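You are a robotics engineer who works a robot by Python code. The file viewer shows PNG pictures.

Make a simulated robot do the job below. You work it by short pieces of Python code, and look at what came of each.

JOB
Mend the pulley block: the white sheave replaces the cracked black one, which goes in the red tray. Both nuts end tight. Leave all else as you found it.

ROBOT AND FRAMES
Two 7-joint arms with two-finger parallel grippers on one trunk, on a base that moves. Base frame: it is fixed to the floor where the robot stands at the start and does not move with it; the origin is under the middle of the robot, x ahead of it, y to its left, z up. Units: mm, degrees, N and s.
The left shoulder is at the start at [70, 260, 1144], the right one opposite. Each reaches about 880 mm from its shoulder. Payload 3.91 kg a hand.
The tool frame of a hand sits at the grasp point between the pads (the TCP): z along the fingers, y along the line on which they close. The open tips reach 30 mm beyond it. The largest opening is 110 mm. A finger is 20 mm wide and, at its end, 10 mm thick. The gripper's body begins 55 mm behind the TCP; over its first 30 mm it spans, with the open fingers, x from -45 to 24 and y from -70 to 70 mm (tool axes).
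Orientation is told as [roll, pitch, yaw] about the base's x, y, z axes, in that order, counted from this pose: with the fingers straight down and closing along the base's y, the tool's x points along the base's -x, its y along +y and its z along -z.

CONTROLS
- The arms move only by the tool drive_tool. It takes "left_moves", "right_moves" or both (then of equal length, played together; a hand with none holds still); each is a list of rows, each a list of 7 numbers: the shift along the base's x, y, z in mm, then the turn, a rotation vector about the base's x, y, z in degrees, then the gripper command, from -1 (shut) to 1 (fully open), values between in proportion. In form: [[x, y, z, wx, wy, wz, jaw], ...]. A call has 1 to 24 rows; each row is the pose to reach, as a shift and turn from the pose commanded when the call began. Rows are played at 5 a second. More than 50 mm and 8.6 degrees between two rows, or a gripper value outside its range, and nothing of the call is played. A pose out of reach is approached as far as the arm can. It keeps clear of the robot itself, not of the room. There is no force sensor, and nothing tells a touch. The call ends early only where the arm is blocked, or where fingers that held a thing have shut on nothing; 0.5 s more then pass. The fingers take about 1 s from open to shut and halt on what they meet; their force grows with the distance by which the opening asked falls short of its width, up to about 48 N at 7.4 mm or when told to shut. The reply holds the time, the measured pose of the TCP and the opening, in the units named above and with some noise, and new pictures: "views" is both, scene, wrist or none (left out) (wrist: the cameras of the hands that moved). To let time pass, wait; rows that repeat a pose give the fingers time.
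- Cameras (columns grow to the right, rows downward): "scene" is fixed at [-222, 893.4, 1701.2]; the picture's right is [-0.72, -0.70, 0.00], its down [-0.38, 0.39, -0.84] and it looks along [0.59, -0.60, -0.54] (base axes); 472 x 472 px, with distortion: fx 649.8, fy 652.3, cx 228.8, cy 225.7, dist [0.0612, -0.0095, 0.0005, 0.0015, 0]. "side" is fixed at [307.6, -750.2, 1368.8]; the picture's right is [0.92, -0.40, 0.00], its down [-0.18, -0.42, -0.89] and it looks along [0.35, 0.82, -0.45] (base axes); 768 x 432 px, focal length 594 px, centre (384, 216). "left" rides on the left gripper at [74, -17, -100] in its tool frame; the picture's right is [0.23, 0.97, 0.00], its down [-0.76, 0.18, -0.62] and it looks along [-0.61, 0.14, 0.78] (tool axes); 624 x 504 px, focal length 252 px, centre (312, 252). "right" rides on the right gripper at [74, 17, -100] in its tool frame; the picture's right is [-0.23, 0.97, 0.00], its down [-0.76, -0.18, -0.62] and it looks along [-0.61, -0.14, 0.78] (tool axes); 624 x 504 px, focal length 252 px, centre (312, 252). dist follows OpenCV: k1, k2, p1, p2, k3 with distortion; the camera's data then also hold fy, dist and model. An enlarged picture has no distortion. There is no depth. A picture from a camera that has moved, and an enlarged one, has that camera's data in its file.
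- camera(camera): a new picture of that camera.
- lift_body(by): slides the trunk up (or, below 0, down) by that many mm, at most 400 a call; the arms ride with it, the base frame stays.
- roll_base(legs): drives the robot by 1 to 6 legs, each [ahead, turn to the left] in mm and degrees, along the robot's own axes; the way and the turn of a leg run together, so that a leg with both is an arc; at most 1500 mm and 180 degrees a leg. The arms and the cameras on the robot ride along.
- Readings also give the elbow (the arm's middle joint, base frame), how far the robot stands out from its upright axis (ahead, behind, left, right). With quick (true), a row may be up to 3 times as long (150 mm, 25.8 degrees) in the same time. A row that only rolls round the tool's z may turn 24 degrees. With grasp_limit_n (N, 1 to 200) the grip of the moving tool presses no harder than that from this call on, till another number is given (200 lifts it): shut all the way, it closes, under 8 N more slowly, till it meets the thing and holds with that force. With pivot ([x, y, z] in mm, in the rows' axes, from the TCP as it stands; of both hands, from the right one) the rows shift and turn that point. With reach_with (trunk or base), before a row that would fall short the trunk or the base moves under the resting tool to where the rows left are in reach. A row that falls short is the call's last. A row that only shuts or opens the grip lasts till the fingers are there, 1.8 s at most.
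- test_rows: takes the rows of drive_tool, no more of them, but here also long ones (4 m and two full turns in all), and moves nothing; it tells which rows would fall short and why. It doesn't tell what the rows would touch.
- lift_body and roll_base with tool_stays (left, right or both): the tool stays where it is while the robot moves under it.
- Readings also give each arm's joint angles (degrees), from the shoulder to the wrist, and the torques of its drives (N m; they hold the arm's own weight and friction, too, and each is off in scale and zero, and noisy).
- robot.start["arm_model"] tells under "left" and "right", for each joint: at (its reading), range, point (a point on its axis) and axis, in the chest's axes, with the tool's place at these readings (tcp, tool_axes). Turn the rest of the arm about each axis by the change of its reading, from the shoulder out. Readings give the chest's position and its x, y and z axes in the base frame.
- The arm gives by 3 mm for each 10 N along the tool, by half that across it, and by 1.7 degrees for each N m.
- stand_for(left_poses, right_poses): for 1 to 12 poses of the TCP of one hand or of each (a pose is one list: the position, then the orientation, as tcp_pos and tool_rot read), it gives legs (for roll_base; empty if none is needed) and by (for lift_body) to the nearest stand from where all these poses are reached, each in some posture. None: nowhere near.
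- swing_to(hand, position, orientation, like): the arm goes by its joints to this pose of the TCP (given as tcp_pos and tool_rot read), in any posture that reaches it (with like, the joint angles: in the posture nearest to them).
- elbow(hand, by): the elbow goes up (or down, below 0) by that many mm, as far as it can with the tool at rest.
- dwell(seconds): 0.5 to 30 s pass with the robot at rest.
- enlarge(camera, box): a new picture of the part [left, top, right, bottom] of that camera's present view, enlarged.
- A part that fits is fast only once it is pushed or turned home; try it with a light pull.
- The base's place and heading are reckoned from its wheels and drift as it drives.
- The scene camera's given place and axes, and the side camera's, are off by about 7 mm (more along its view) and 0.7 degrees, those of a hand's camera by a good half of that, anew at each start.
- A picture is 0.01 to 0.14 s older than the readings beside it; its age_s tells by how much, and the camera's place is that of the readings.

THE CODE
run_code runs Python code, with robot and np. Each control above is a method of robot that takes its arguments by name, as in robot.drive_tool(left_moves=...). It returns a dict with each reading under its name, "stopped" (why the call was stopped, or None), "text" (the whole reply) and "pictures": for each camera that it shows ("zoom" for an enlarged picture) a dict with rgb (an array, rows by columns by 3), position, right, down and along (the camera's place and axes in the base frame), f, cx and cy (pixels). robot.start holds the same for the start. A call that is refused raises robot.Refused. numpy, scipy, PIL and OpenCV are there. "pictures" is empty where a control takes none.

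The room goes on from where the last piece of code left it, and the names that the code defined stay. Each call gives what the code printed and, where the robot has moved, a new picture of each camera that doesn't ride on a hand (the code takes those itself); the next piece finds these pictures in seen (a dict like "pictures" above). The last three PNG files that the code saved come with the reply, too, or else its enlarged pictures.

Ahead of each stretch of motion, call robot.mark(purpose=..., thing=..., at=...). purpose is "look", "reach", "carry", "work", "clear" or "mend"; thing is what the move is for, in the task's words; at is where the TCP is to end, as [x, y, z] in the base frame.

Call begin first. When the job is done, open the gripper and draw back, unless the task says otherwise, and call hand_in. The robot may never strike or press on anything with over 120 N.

Request:
begin()

```text
The code runs in /workdir/runs/start0.
t: 0.0
left_tcp_pos: [403.6, 495.1, 1067.8]
left_tool_rot: [0.0, 0.0, 0.0]
left_grip_width: 109.9
left_joint angles: [-15.7, 128.7, 16.4, 112.6, -70.9, 32.5, 129.3]
left_joint torques: [10.94, 10.98, 8.92, -4.11, -0.07, 0.11, -0.12]
left_elbow: [164.5, 548.7, 1370.4]
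right_tcp_pos: [314.3, 43.4, 1061.7]
right_tool_rot: [0.1, -0.1, 0.0]
right_grip_width: 110.0
right_joint angles: [118.7, -6.5, -78.0, 116.5, -83.6, 29.0, -142.3]
right_joint torques: [16.76, 4.24, 6.11, -3.13, 0.0, -0.03, -0.08]
right_elbow: [393.1, -185.4, 1328.2]
trunk travel left (down, up): [-654.0, 286.0]
robot x, y, heading: [-1.1, -0.3, 0.2]
stands out: [477.0, 284.0, 634.0, 323.0]
chest position: [-0.7, 0.6, 1143.0]
chest axes: [[1.0, 0.0, -0.0001], [0.0, 1.0, -0.0003], [0.0001, 0.0003, 1.0]]
at 0 s; pictures: scene, side
```

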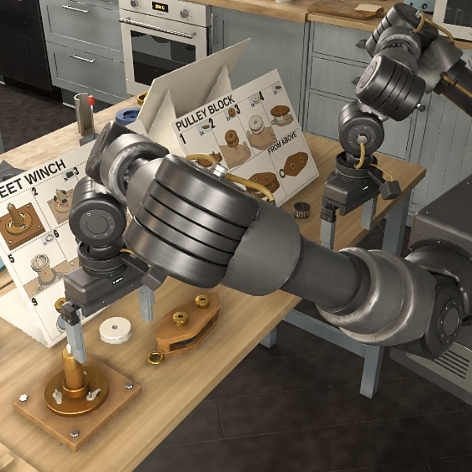

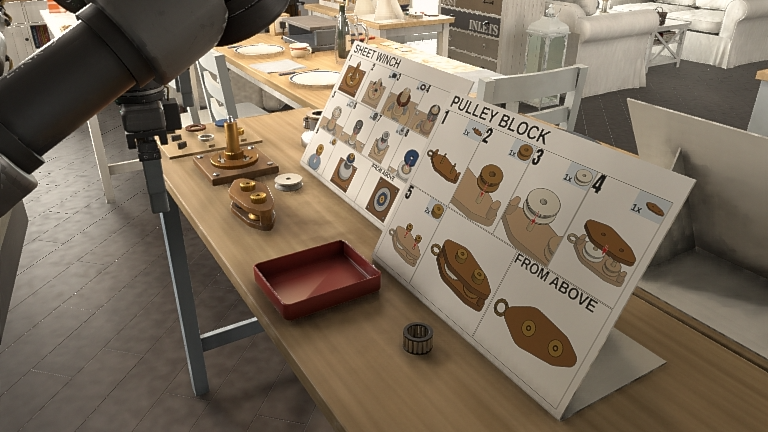

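```python
from PIL import Image
print(robot.start.keys())
print(robot.start['arm_model'])
def sv(p,name):
    Image.fromarray(p['rgb']).save(name)
r=robot.enlarge(camera='side',box=[370,80,700,420]); sv(r['pictures']['zoom'],'a.png'); print(r['text']); print({k:v for k,v in r['pictures']['zoom'].items() if k!='rgb'}, r['pictures']['zoom']['rgb'].shape)
r=robot.enlarge(camera='side',box=[200,150,330,240]); sv(r['pictures']['zoom'],'b.png'); zs=r['pictures']['zoom']
r=robot.enlarge(camera='scene',box=[90,270,230,380]); sv(r['pictures']['zoom'],'c.png'); zc=r['pictures']['zoom']
```

```text
dict_keys(['stopped', 'text', 't', 'left_tcp_pos', 'left_tool_rot', 'left_grip_width', 'left_joint angles', 'left_joint torques', 'left_elbow', 'right_tcp_pos', 'right_tool_rot', 'right_grip_width', 'right_joint angles', 'right_joint torques', 'right_elbow', 'trunk travel left (down, up)', 'robot x, y, heading', 'stands out', 'chest position', 'chest axes', 'pictures', 'arm_model'])
{'left': {'at': [-15.7, 128.68, 16.39, 112.61, -70.95, 32.48, 129.3], 'range': [[-66.0, 170.0], [-23.0, 147.0], [-147.0, 147.0], [2.0, 144.0], [-84.0, 84.0], [-115.0, 115.0], [-172.0, 172.0]], 'point': [[69.8, 187.5, 0.1], [69.8, 259.9, 0.1], [89.0, 348.5, 68.5], [164.3, 549.7, 226.4], [376.4, 462.6, 179.2], [402.8, 494.8, 113.8], [402.8, 494.8, 58.8]], 'axis': [[0.0, -1.0, -0.0003], [0.9627, 0.0001, -0.2705], [-0.169, -0.7805, -0.6019], [0.069, 0.5998, -0.7972], [-0.5341, -0.6527, -0.5374], [-0.7739, 0.6333, 0.0], [-0.0003, -0.0003, 1.0]], 'slides': [False, False, False, False, False, False, False], 'tcp': [402.8, 494.9, -76.2], 'tool_axes': [[-1.0, -0.0001, -0.0003], [-0.0001, 1.0, 0.0003], [0.0003, 0.0003, -1.0]]}, 'right': {'at': [118.69, -6.49, -77.95, 116.54, -83.65, 29.0, -142.27], 'range': [[-66.0, 170.0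], [-23.0, 147.0], [-147.0, 147.0], [2.0, 144.0], [-84.0, 84.0], [-115.0, 115.0], [-172.0, 172.0]], 'point': [[69.8, -188.1, 0.0], [69.8, -260.4, 0.0], [168.8, -247.6, 54.2], [393.5, -187.6, 184.6], [283.7, 19.0, 177.2], [313.4, 42.1, 109.4], [313.4, 42.1, 54.4]], 'axis': [[0.0, -1.0, -0.0003], [0.4801, 0.0002, -0.8772], [0.8716, 0.1129, 0.4771], [-0.4488, -0.2076, 0.8691], [0.6916, 0.5352, 0.485], [-0.612, 0.7908, 0.0001], [0.0001, 0.0003, -1.0]], 'slides': [False, False, False, False, False, False, False], 'tcp': [313.4, 42.1, -80.6], 'tool_axes': [[-1.0, 0.0, -0.0001], [0.0, 1.0, 0.0003], [0.0001, 0.0003, -1.0]]}}
1.27 times; it has an f, cx and cy of its own
{'position': array([ 307.6, -750.2, 1368.8]), 'right': array([ 0.9179, -0.3969,  0.    ]), 'down': array([-0.1796, -0.4153, -0.8918]), 'along': array([ 0.3539,  0.8185, -0.4525]), 'f': 754.0, 'cx': 280.1, 'cy': 172.8, 'age_s': 0.043} (432, 768, 3)
at 0 s; pictures: a.png, b.png, c.png
```

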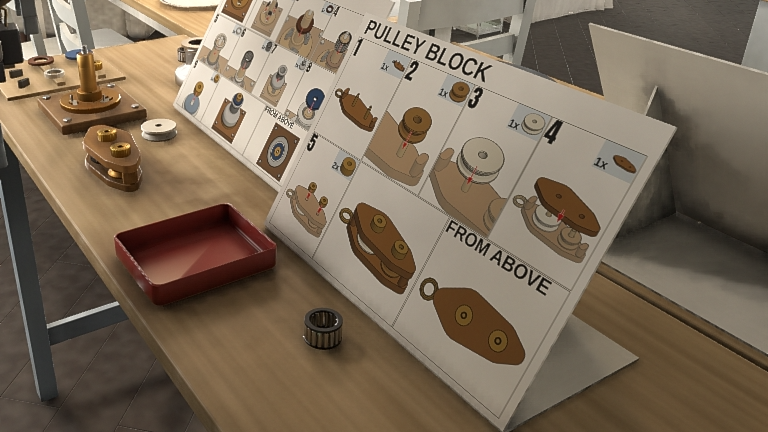

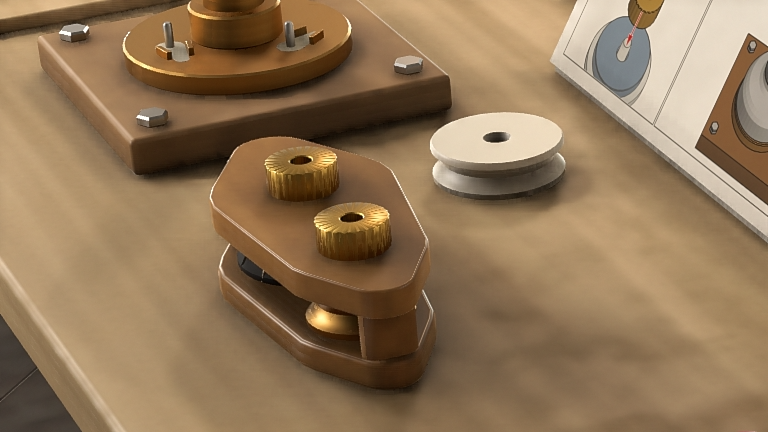

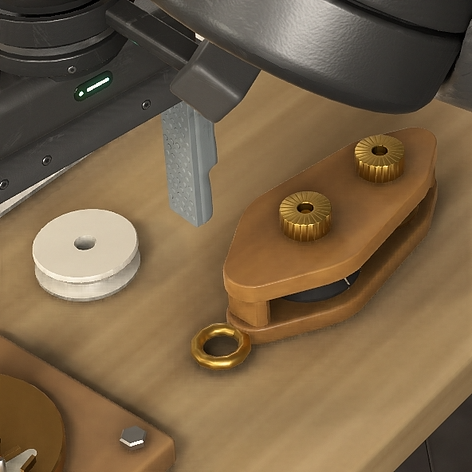

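```python
r=robot.enlarge(camera='side',box=[400,105,580,270]); sv(r['pictures']['zoom'],'a.png')
r=robot.enlarge(camera='side',box=[520,150,690,310]); sv(r['pictures']['zoom'],'b.png')
r=robot.enlarge(camera='side',box=[375,190,520,330]); sv(r['pictures']['zoom'],'c.png')
```

```text
at 0 s; pictures: a.png, b.png, c.png
```

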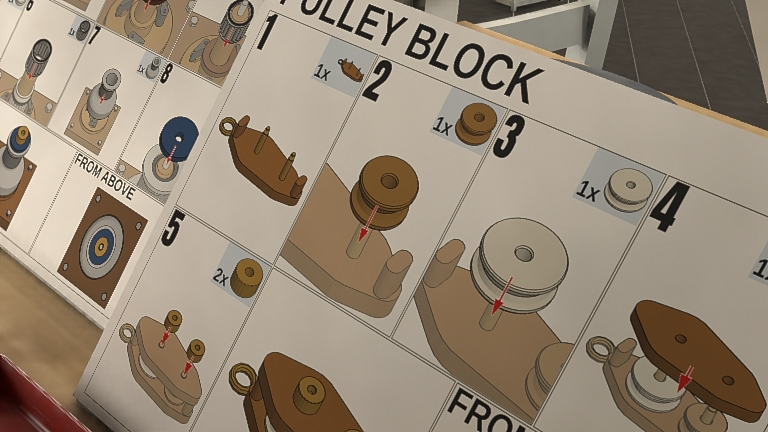

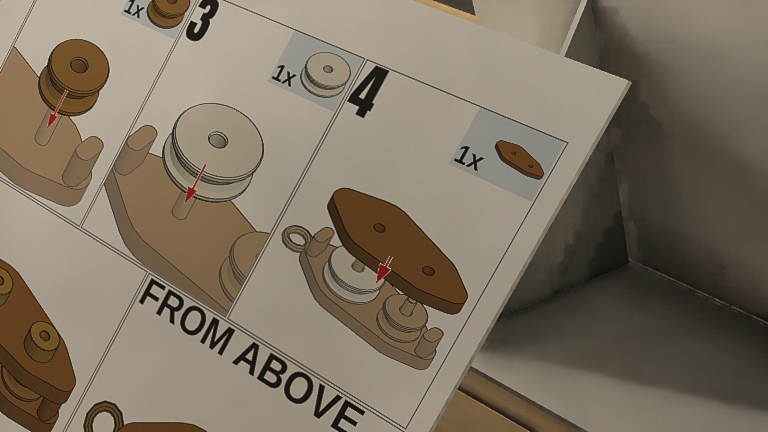

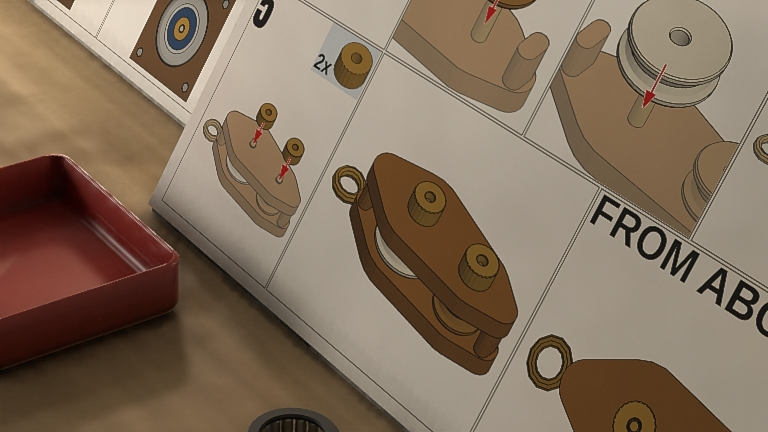

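```python
r=robot.camera(camera='left'); L0=r['pictures']['left']; sv(L0,'a.png'); print({k:v for k,v in L0.items() if k!='rgb'})
r=robot.camera(camera='right'); R0=r['pictures']['right']; sv(R0,'b.png'); print({k:v for k,v in R0.items() if k!='rgb'})
```

```text
{'position': array([ 330.5,  478.2, 1167.4]), 'right': array([-2.276e-01,  9.737e-01,  2.000e-04]), 'down': array([0.7608, 0.1777, 0.6242]), 'along': array([ 0.6078,  0.1423, -0.7813]), 'f': 252.1, 'cx': 312.0, 'cy': 252.0, 'age_s': 0.023}
{'position': array([ 239.6,   58.7, 1161.5]), 'right': array([ 2.260e-01,  9.742e-01, -7.000e-04]), 'down': array([ 0.7615, -0.1762,  0.6237]), 'along': array([ 0.6075, -0.1415, -0.7816]), 'f': 252.1, 'cx': 312.0, 'cy': 252.0, 'age_s': 0.042}
at 0 s; pictures: a.png, b.png
```

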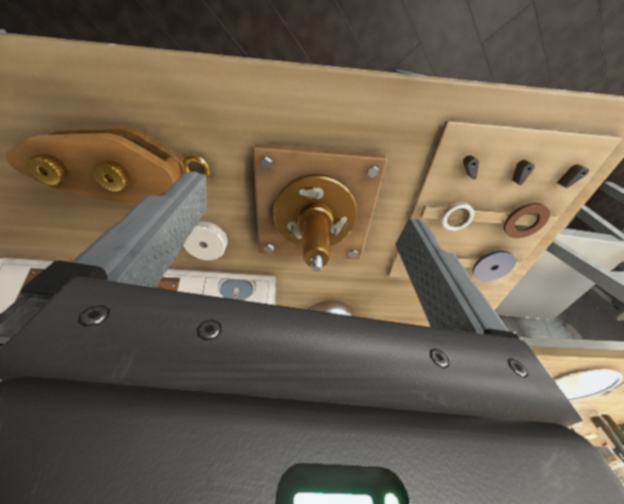

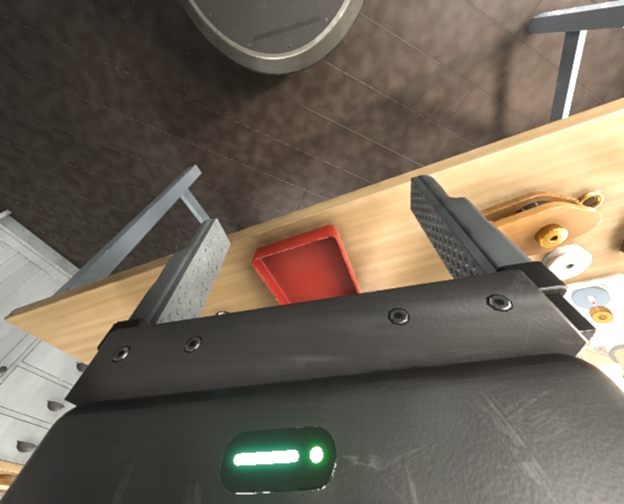

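```python
def ray(p,u,v):
    d=np.array(p['along'])+np.array(p['right'])*(u-p['cx'])/p['f']+np.array(p['down'])*(v-p['cy'])/p['f']
    return np.array(p['position'],float), d/np.linalg.norm(d)
def tri(obs):
    A=np.zeros((3,3));b=np.zeros(3);rs=[]
    for p,u,v in obs:
        o,d=ray(p,u,v);M=np.eye(3)-np.outer(d,d);A+=M;b+=M@o;rs.append((o,d))
    x=np.linalg.solve(A,b)
    return x.round(1),[round(float(np.linalg.norm(np.cross(x-o,d))),1) for o,d in rs]
def atz(p,u,v,z):
    o,d=ray(p,u,v);return o+d*(z-o[2])/d[2]
def proj(p,X):
    X=np.array(X,float)-p['position']
    z=X@p['along']
    return np.stack([p['cx']+p['f']*(X@p['right'])/z,p['cy']+p['f']*(X@p['down'])/z],-1)
def zoom(cam,box,name=None):
    r=robot.enlarge(camera=cam,box=[int(b) for b in box]);p=r['pictures']['zoom']
    if name: sv(p,name)
    return p
print('nutA (ring end)',tri([(zs,301,159.5),(zc,305,207)]))
print('nutB',tri([(zs,351,217),(zc,379.5,150.5)]))
print('white',tri([(zs,497,137),(zc,84.5,243)]))
zl=zoom('left',[0,100,240,290],'a.png')
zr=zoom('right',[470,170,624,300],'b.png')
```

```text
nutA (ring end) (array([480.1, 299. , 915.4]), [0.5, 0.5])
nutB (array([486.1, 237.3, 915.5]), [0.4, 0.4])
white (array([578.4, 377.4, 877.9]), [1.1, 1.1])
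at 0 s; pictures: a.png, b.png
```

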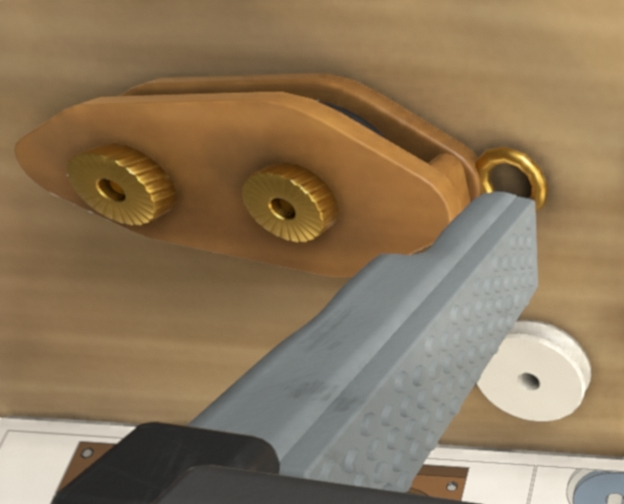

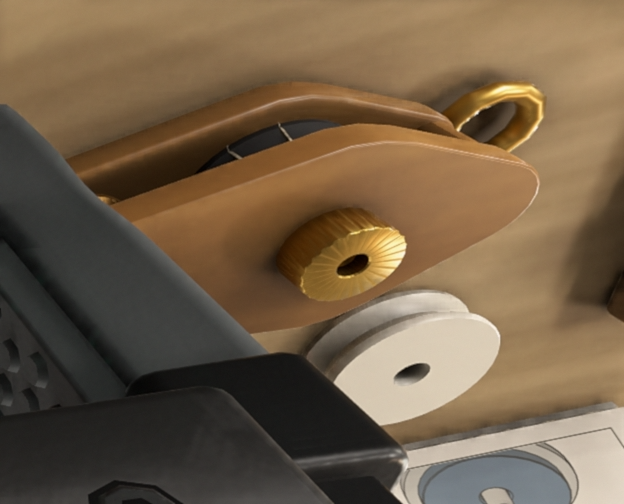

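```python
print('nutA',tri([(zl,282,209),(zr,353.5,265)]), tri([(zs,301,159.5),(zc,305,207),(zl,282,209),(zr,353.5,265)]))
print('nutB',tri([(zs,351,217),(zc,379.5,150.5),(zl,111,189.5)]))
print('white',tri([(zl,528.5,381),(zr,411.5,374.5)]),tri([(zs,497,137),(zc,84.5,243),(zl,528.5,381),(zr,411.5,374.5)]))
z1=zoom('side',[215,170,295,235],'a.png')
z2=zoom('scene',[140,285,225,370],'b.png')
z3=zoom('side',[240,225,400,330],'c.png')
for z in (z1,z2,z3): print(z['f'],z['cx'],z['cy'])
```

```text
nutA (array([475.8, 299.3, 918.1]), [1.8, 1.8]) (array([478.3, 299.4, 916.3]), [1.8, 1.5, 2.0, 3.2])
nutB (array([485.6, 236. , 916.3]), [0.4, 1.6, 1.6])
white (array([574.4, 377.1, 880.1]), [1.4, 1.4]) (array([577.1, 377.5, 878.3]), [1.3, 1.8, 1.5, 2.5])
3944.2 1241.4 305.7
3611.4 493.1 -326.2
2441.6 647.3 -37.0
at 0 s; pictures: a.png, b.png, c.png
```

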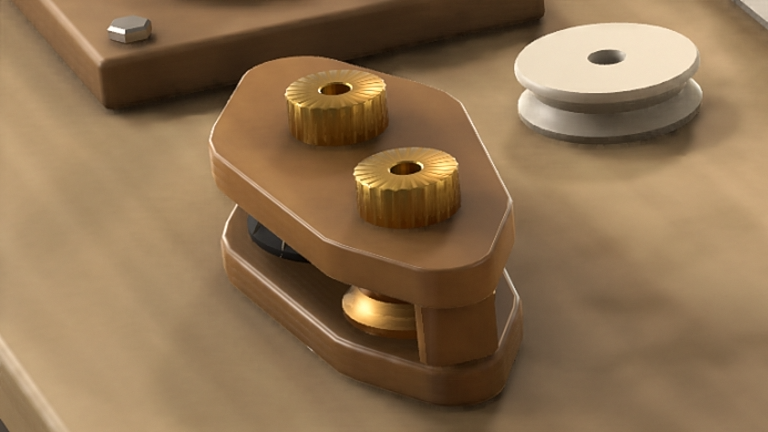

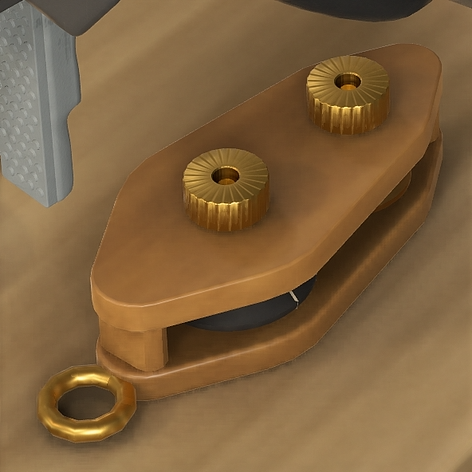

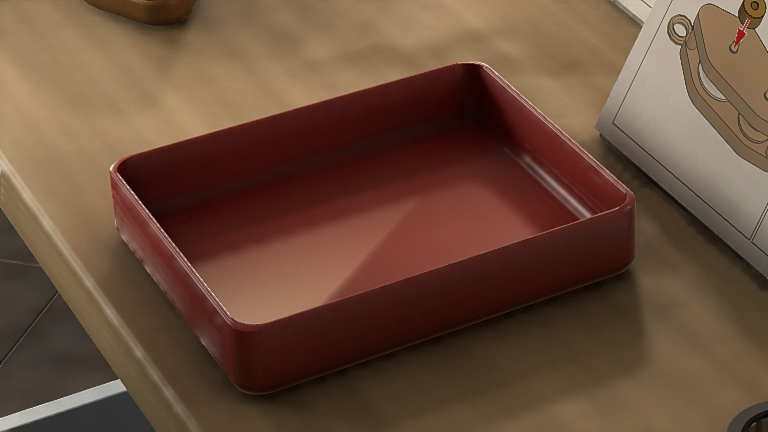

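```python
import cv2
def ortho(p,z,x0,x1,y0,y1,s=2,grid=50):
    # image: up=+x, left=+y
    xs=np.arange(x1,x0,-1/s);ys=np.arange(y1,y0,-1/s)
    X,Y=np.meshgrid(xs,ys,indexing='ij')
    uv=proj(p,np.stack([X,Y,np.full_like(X,z)],-1)).astype(np.float32)
    im=cv2.remap(np.ascontiguousarray(p['rgb']),uv[...,0]-0.5,uv[...,1]-0.5,cv2.INTER_CUBIC)
    ov=im.copy()
    for x in range(int(np.ceil(x0/grid))*grid,int(x1)+1,grid):
        v=int(round((x1-x)*s));cv2.line(ov,(0,v),(im.shape[1],v),(0,255,255),1)
    for y in range(int(np.ceil(y0/grid))*grid,int(y1)+1,grid):
        u=int(round((y1-y)*s));cv2.line(ov,(u,0),(u,im.shape[0]),(0,255,255),1)
    im=cv2.addWeighted(im,0.7,ov,0.3,0)
    for x in range(int(np.ceil(x0/grid))*grid,int(x1)+1,grid):
        cv2.putText(im,str(x),(0,int((x1-x)*s)-2),0,0.4,(255,255,255),1)
    for y in range(int(np.ceil(y0/grid))*grid,int(y1)+1,grid):
        cv2.putText(im,str(y),(int((y1-y)*s)+2,12),0,0.4,(255,255,255),1)
    return im
def svi(im,n): Image.fromarray(im).save(n)
zw=zoom('side',[130,100,460,370])
svi(ortho(zw,860,330,750,-250,700,1.2),'a.png')
svi(np.vstack([ortho(z2,904,420,540,160,420,4,20),ortho(zl,904,420,540,160,420,4,20)]),'b.png')
svi(ortho(L0,860,330,750,50,750,1.6),'c.png')
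```

```text
at 0 s; pictures: a.png, b.png, c.png
```

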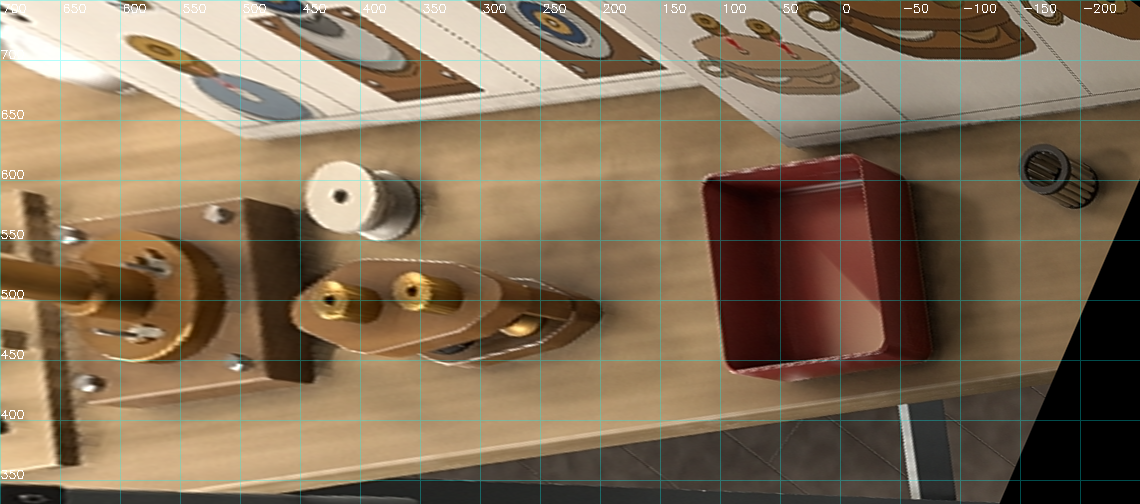

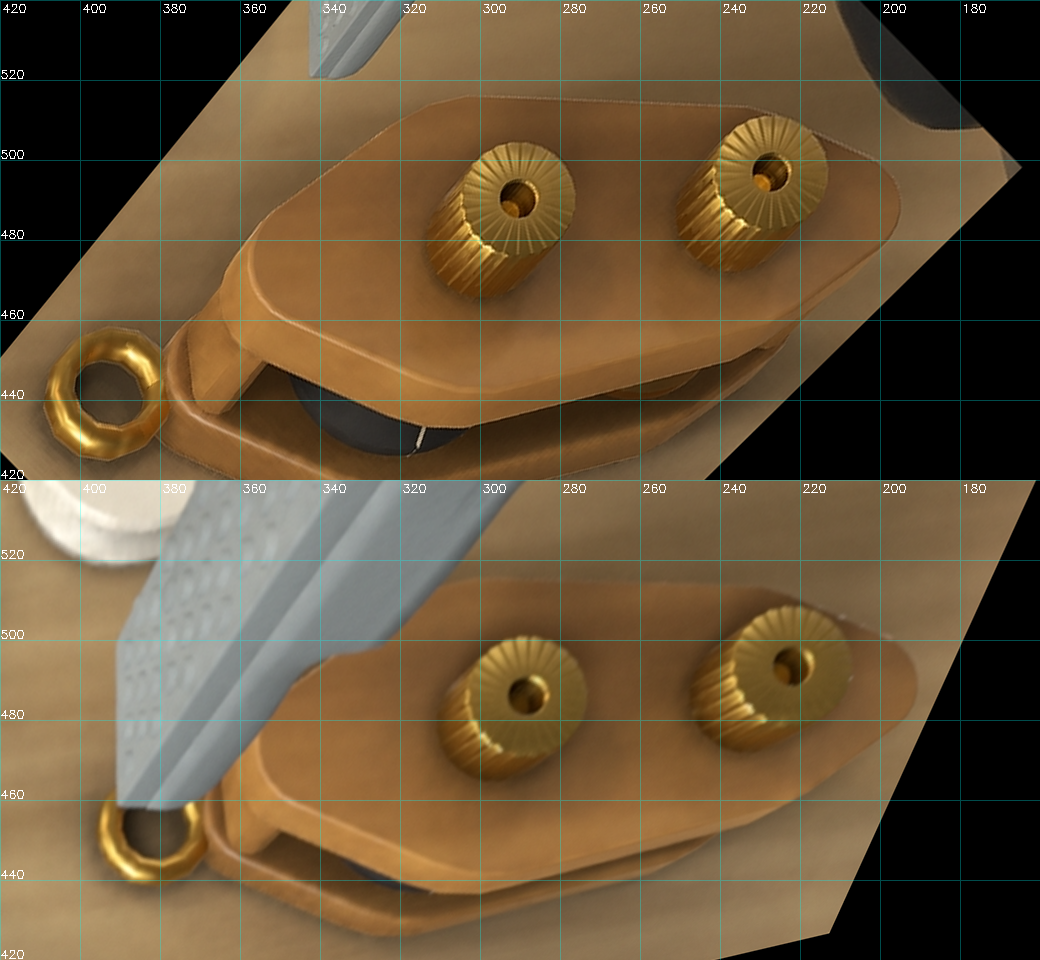

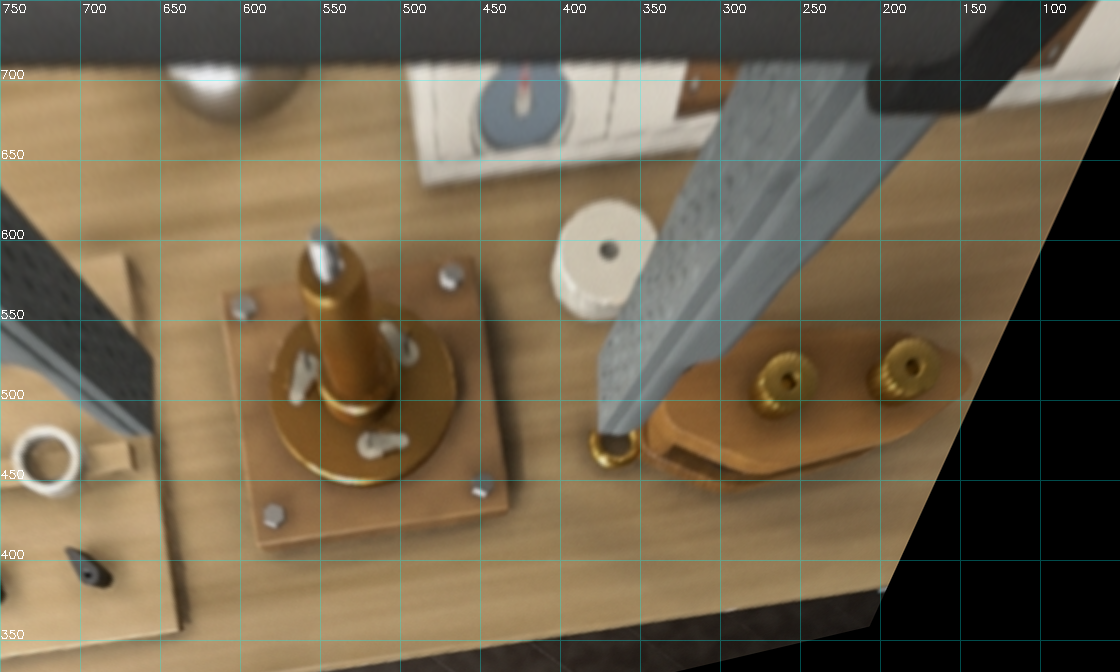

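```python
h1=zoom('scene',[305,140,415,260],'a.png')
h2=zoom('side',[100,80,200,220],'b.png')
h3=zoom('scene',[45,235,175,370],'c.png')
for h in (h1,h2,h3): print(h['f'],h['cx'],h['cy'])
print(proj(h1,[314.3,43.4,1061.7]),proj(h2,[314.3,43.4,1061.7]),proj(h3,[403.6,495.1,1067.8]))
print(proj(h1,R0['position']),proj(h2,R0['position']),proj(h3,L0['position']))
```

```text
2570.2 -280.5 336.8
1831.2 1106.1 419.7
2288.2 652.9 -32.6
[177.00181474 351.19344051] [391.05060916 287.92503911] [242.49078311 311.25324696]
[326.25970227 232.37832942] [146.56492432  72.25514105] [371.42704887 179.31497807]
at 0 s; pictures: a.png, b.png, c.png
```

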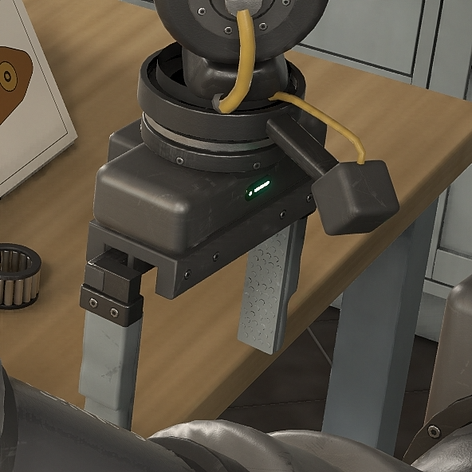

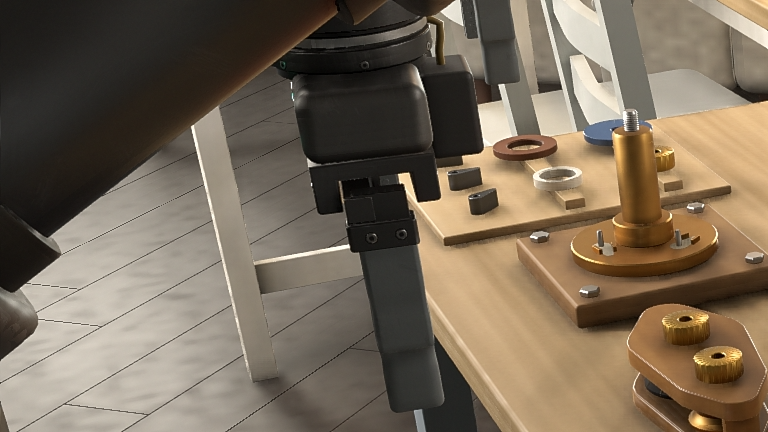

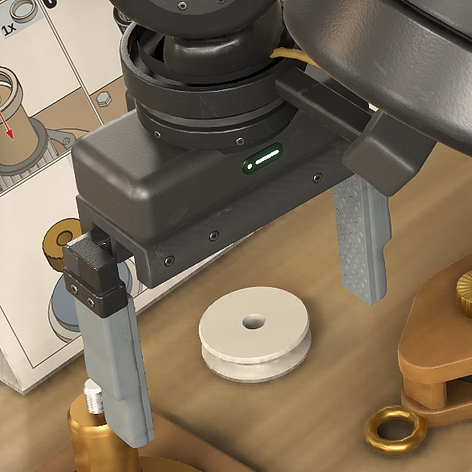

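```python
from scipy.spatial.transform import Rotation as Rot, Slerp
from scipy.optimize import least_squares
RT0=np.diag([-1.,1,-1])
def Rm(rpy): return Rot.from_euler('xyz',rpy,degrees=True).as_matrix()@RT0
def rpy(R): return Rot.from_matrix(R@RT0.T).as_euler('xyz',degrees=True)
def Rz(a): return Rot.from_euler('z',a,degrees=True).as_matrix()
AM=robot.start['arm_model']
def fk(h,q,chest=(0,0,1144)):
    m=AM[h];R=np.eye(3);t=np.zeros(3);pts=[]
    for i in range(7):
        p=np.array(m['point'][i]);a=np.array(m['axis'][i]);a=a/np.linalg.norm(a)
        pts.append(R@p+t+chest)
        Ri=Rot.from_rotvec(a*np.radians(q[i]-m['at'][i])).as_matrix()
        t=t+R@(p-Ri@p);R=R@Ri
    return R@np.array(m['tcp'])+t+chest,R@np.array(m['tool_axes']).T,np.array(pts)
r=robot.camera(camera='left');print(r.keys());print(r['text'])
P=np.array([robot.camera(camera='left')['pictures']['left']['position'] for i in range(8)]);print(P.mean(0),P.std(0))
Rh=Rm([0,68,-84]);print(Rh)
rv=Rot.from_matrix(Rh@RT0.T).as_rotvec(degrees=True);print(rv,np.linalg.norm(rv))
dR=np.array([489,208,884])-[314.3,43.4,1061.7]
t=robot.test_rows(right_moves=[[*(dR+[3,-30,40]),*rv,0.5],[*dR,*rv,0.5]]);print(t)
dL=np.array([478,299,937])-[403.6,495.1,1067.8]
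t=robot.test_rows(left_moves=[[*(dL*k/4),0,0,-70*k,0] for k in range(1,5)]+[[*dL,0,0,-290-10*k,0] for k in range(8)]);print(t)
```

```text
dict_keys(['stopped', 'text', 'taken', 'pictures'])
taken
[ 330.5  478.2 1167.4] [0.00000000e+00 5.68434189e-14 2.27373675e-13]
[[-3.91570515e-02  9.94521895e-01 -9.69171035e-02]
 [ 3.72554459e-01  1.04528463e-01  9.22104644e-01]
 [ 9.27183855e-01  5.55111512e-17 -3.74606593e-01]]
[ 49.37386948  54.83523735 -73.19977176] 103.93694640881117
{'stopped': None, 'text': 'every row is in reach', 'every row is in reach': '', 'pictures': {}}
{'stopped': None, 'text': 'left hand would fall short: row 11, 12 (row 11: joint 2, 7 at its end (1 is at the shoulder); short by 1.0 mm and 13.0 degrees; another posture of the arm reaches the last pose; with reach_with the robot looks for a place from which the rows are in reach)', 'left hand would fall short': 'row 11, 12 (row 11: joint 2, 7 at its end (1 is at the shoulder); short by 1.0 mm and 13.0 degrees; another posture of the arm reaches the last pose; with reach_with the robot looks for a place from which the rows are in reach)', 'pictures': {}}
at 0 s; pictures: scene, side
```

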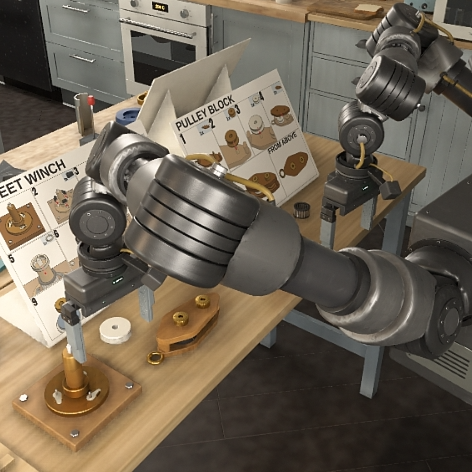

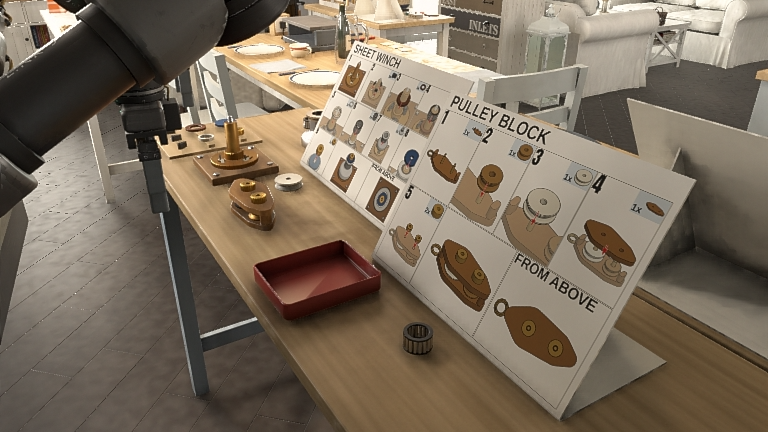

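```python
import time
SZ={'left':(624,504),'right':(624,504),'side':(768,432),'scene':(472,472)}
def hires(cam,k=3,rows=2):
    W,H=SZ[cam];f0=252.1;out=np.zeros((H*rows,W*k,3),np.uint8)
    for i in range(rows):
        for j in range(k):
            p=zoom(cam,[j*W/k,i*H/k,(j+1)*W/k,(i+1)*H/k])
            out[i*H:(i+1)*H,j*W:(j+1)*W]=p['rgb']
            if i==0 and j==0: q=dict(p)
            assert abs(p['cx']+j*W-q['cx'])<0.3 and abs(p['cy']+i*H-q['cy'])<0.3,(p['cx'],p['cy'],p['f'])
    q['rgb']=out;return q
t0=time.time()
HL0=hires('left');HR0=hires('right');print(time.time()-t0,HL0['f'],HL0['cx'],HL0['cy'])
sv(HL0,'a.png');sv(HR0,'b.png')
CMD={'left':[np.array([403.8,495.1,1067.7]),Rm([0,0,0]),110.],'right':[np.array([313.8,42.4,1062.0]),Rm([0,0,0]),110.]}
LOG=[]
def path(h,wps,v=25,w=8.0):
    # wps: list of (pos,R,opening[,v]); returns list of absolute rows
    p,R,g=CMD[h];out=[]
    for wp in wps:
        p2=p if wp[0] is None else np.array(wp[0],float);R2=R if wp[1] is None else wp[1];g2=g if wp[2] is None else wp[2]
        vv=wp[3] if len(wp)>3 else v
        rv=Rot.from_matrix(R2@R.T).as_rotvec(degrees=True)
        n=max(1,int(np.ceil(np.linalg.norm(p2-p)/vv-1e-6)),int(np.ceil(np.linalg.norm(rv)/w-1e-6)))
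        for i in range(1,n+1):
            s=i/n;out.append((p+(p2-p)*s,Rot.from_rotvec(rv*s,degrees=True).as_matrix()@R,g+(g2-g)*s))
        p,R,g=p2,R2,g2
    return out
def torows(h,ab):
    p0,R0_,_=CMD[h];rows=[];prev=np.zeros(3)
    for p,R,g in ab:
        rv=Rot.from_matrix(R@R0_.T).as_rotvec(degrees=True);n=np.linalg.norm(rv)
        if n>1e-6:
            alt=rv-360*rv/n
            if np.linalg.norm(alt-prev)<np.linalg.norm(rv-prev): rv=alt
        prev=rv
        rows.append([*map(float,p-p0),*map(float,rv),float(np.clip(g/55-1,-1,1))])
    return rows
def mk(L,R):
    if L and R:
        n=max(len(L),len(R));L=L+[L[-1]]*(n-len(L));R=R+[R[-1]]*(n-len(R))
    a={}
    if L:a['left_moves']=torows('left',L)
    if R:a['right_moves']=torows('right',R)
    return a
def test(L=None,R=None): return robot.test_rows(**mk(L,R))['text']
def show(r,hs=('left','right')):
    print('t',r['t'],'stopped:',r['stopped'])
    for h in hs:
        print(' ',h,'cmd',CMD[h][0].round(1),rpy(CMD[h][1]).round(1),'| meas',r[h+'_tcp_pos'],r[h+'_tool_rot'],'w',r[h+'_grip_width'],'\n     q',r[h+'_joint angles'],'tau',r[h+'_joint torques'])
def go(L=None,R=None,quiet=False,**kw):
    global last
    r=robot.drive_tool(**mk(L,R),views='none',**kw) if False else robot.drive_tool(**mk(L,R),**kw)
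    if L:CMD['left']=list(L[-1])
    if R:CMD['right']=list(R[-1])
    last=r;LOG.append(({h:list(CMD[h]) for h in CMD},{k:v for k,v in r.items() if k!='pictures'}))
    if not quiet: show(r,[h for h,a in (('left',L),('right',R)) if a])
    if r['stopped']: print(r['text']);raise RuntimeError('stopped')
    return r
Lp=path('left',[([455,330,1020],Rm([0,0,-150]),80)])
Rp=path('right',[([494,160,945],Rh,80)],v=13.2)
print(len(Lp),len(Rp),test(Lp,Rp))
```

```text
8.15053129196167 756.3 936.0 756.0
19 19 every row is in reach
at 0 s; pictures: scene, side, a.png, b.png
```

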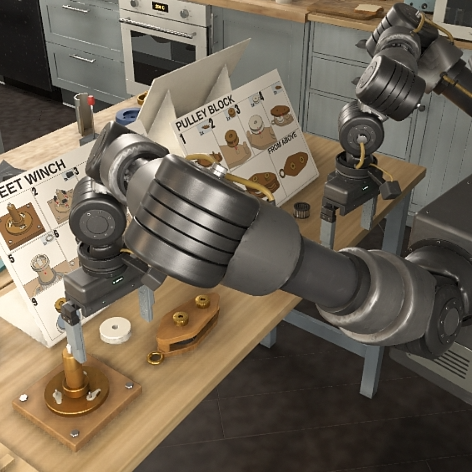

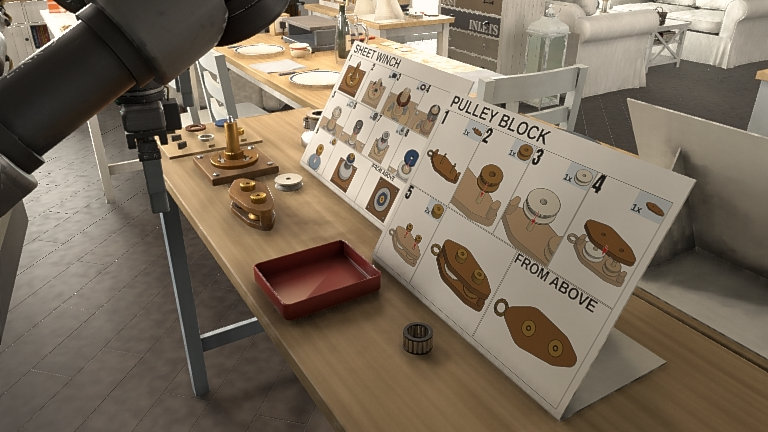

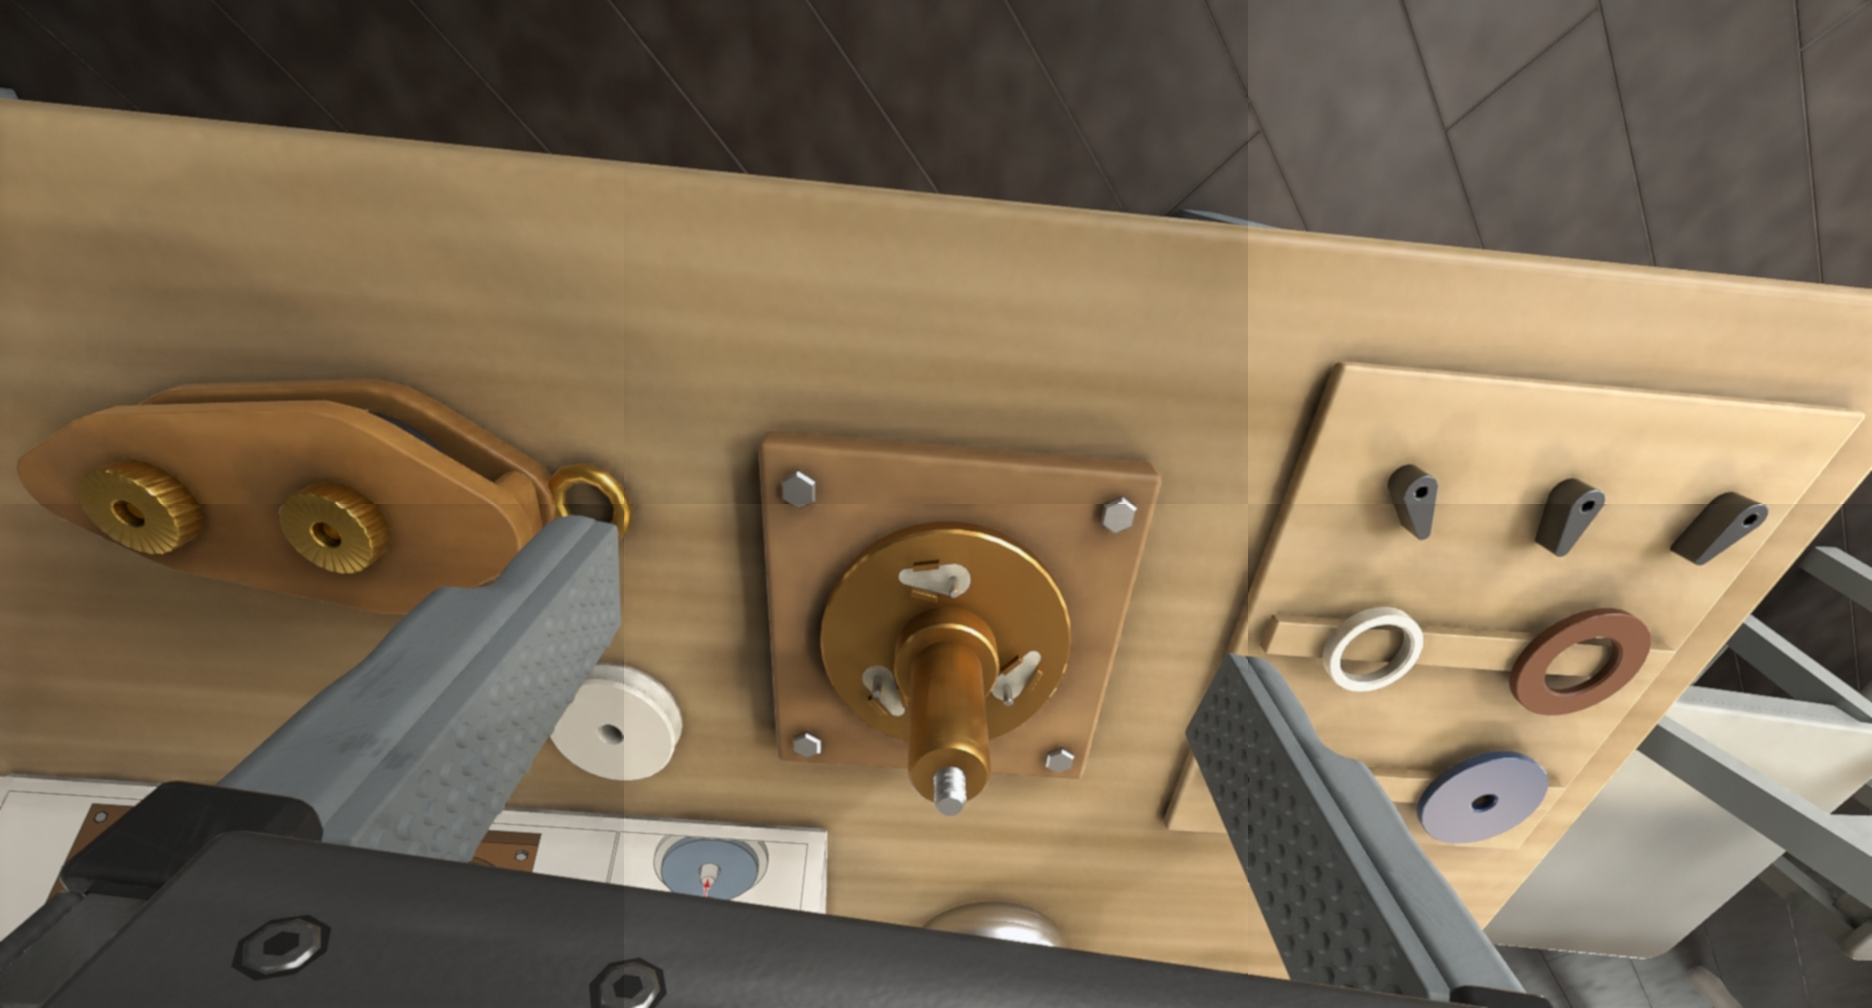

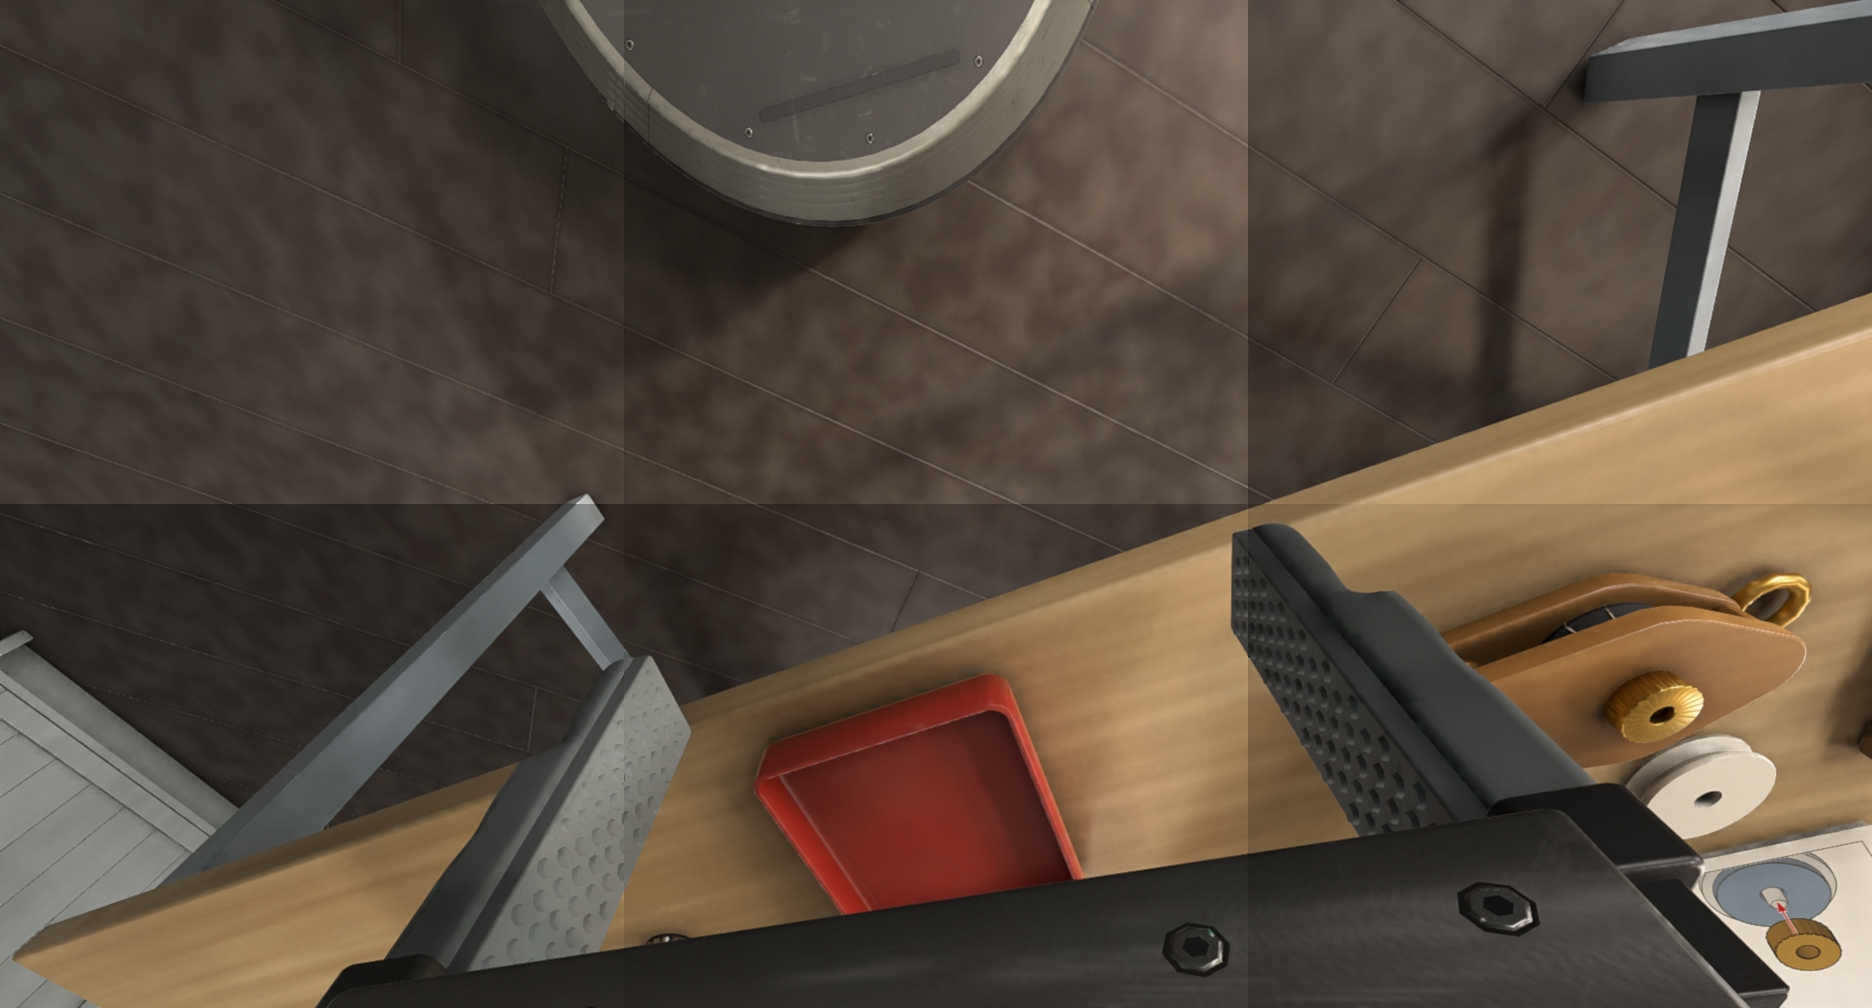

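```python
ZS0=zoom('side',[185,105,315,240]);ZC0=zoom('scene',[5,280,225,455])
robot.mark(purpose='reach',thing='pulley block and its first nut',at=[478,299,937])
r=go(Lp,Rp,views='none')
print(r['text'])
HL1=hires('left');HR1=hires('right');sv(HL1,'a.png');sv(HR1,'b.png');C1={h:list(CMD[h]) for h in CMD};M1=r
```

```text
t 4.3 stopped: None
  left cmd [ 455.  330. 1020.] [   0.    0. -150.] | meas [454.6, 329.9, 1018.8] [0.0, 0.1, -150.1] w 80.0 
     q [-40.3, 139.8, 43.2, 119.7, -63.3, 26.1, 10.3] tau [16.64, 4.87, 8.8, -3.91, -0.19, 0.11, -0.06]
  right cmd [494. 160. 945.] [  0.  68. -84.] | meas [494.3, 159.4, 947.1] [-0.3, 68.0, -84.3] w 79.8 
     q [71.7, 11.4, -79.1, 91.3, -33.7, 8.0, -112.8] tau [23.39, -2.5, 9.02, 2.4, 1.76, 0.38, -0.01]
t: 4.3
left_tcp_pos: [454.6, 329.9, 1018.8]
left_tool_rot: [0.0, 0.1, -150.1]
left_grip_width: 80.0
left_joint angles: [-40.3, 139.8, 43.2, 119.7, -63.3, 26.1, 10.3]
left_joint torques: [16.64, 4.87, 8.8, -3.91, -0.19, 0.11, -0.06]
left_elbow: [283.0, 486.5, 1355.5]
right_tcp_pos: [494.3, 159.4, 947.1]
right_tool_rot: [-0.3, 68.0, -84.3]
right_grip_width: 79.8
right_joint angles: [71.7, 11.4, -79.1, 91.3, -33.7, 8.0, -112.8]
right_joint torques: [23.39, -2.5, 9.02, 2.4, 1.76, 0.38, -0.01]
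right_elbow: [428.3, -302.5, 1027.0]
left joints allow a turn about the tool's z of: [180.0, -160.0]
right joints allow a turn about the tool's z of: [310.0, -90.0]
trunk travel left (down, up): [-654.0, 286.0]
robot x, y, heading: [-1.1, -0.3, 0.2]
stands out: [566.0, 284.0, 569.0, 370.0]
chest position: [0.4, 0.6, 1143.1]
chest axes: [[1.0, 0.0, -0.0001], [0.0, 1.0, 0.0], [0.0001, 0.0, 1.0]]
at 4 s; pictures: scene, side, a.png, b.png
```

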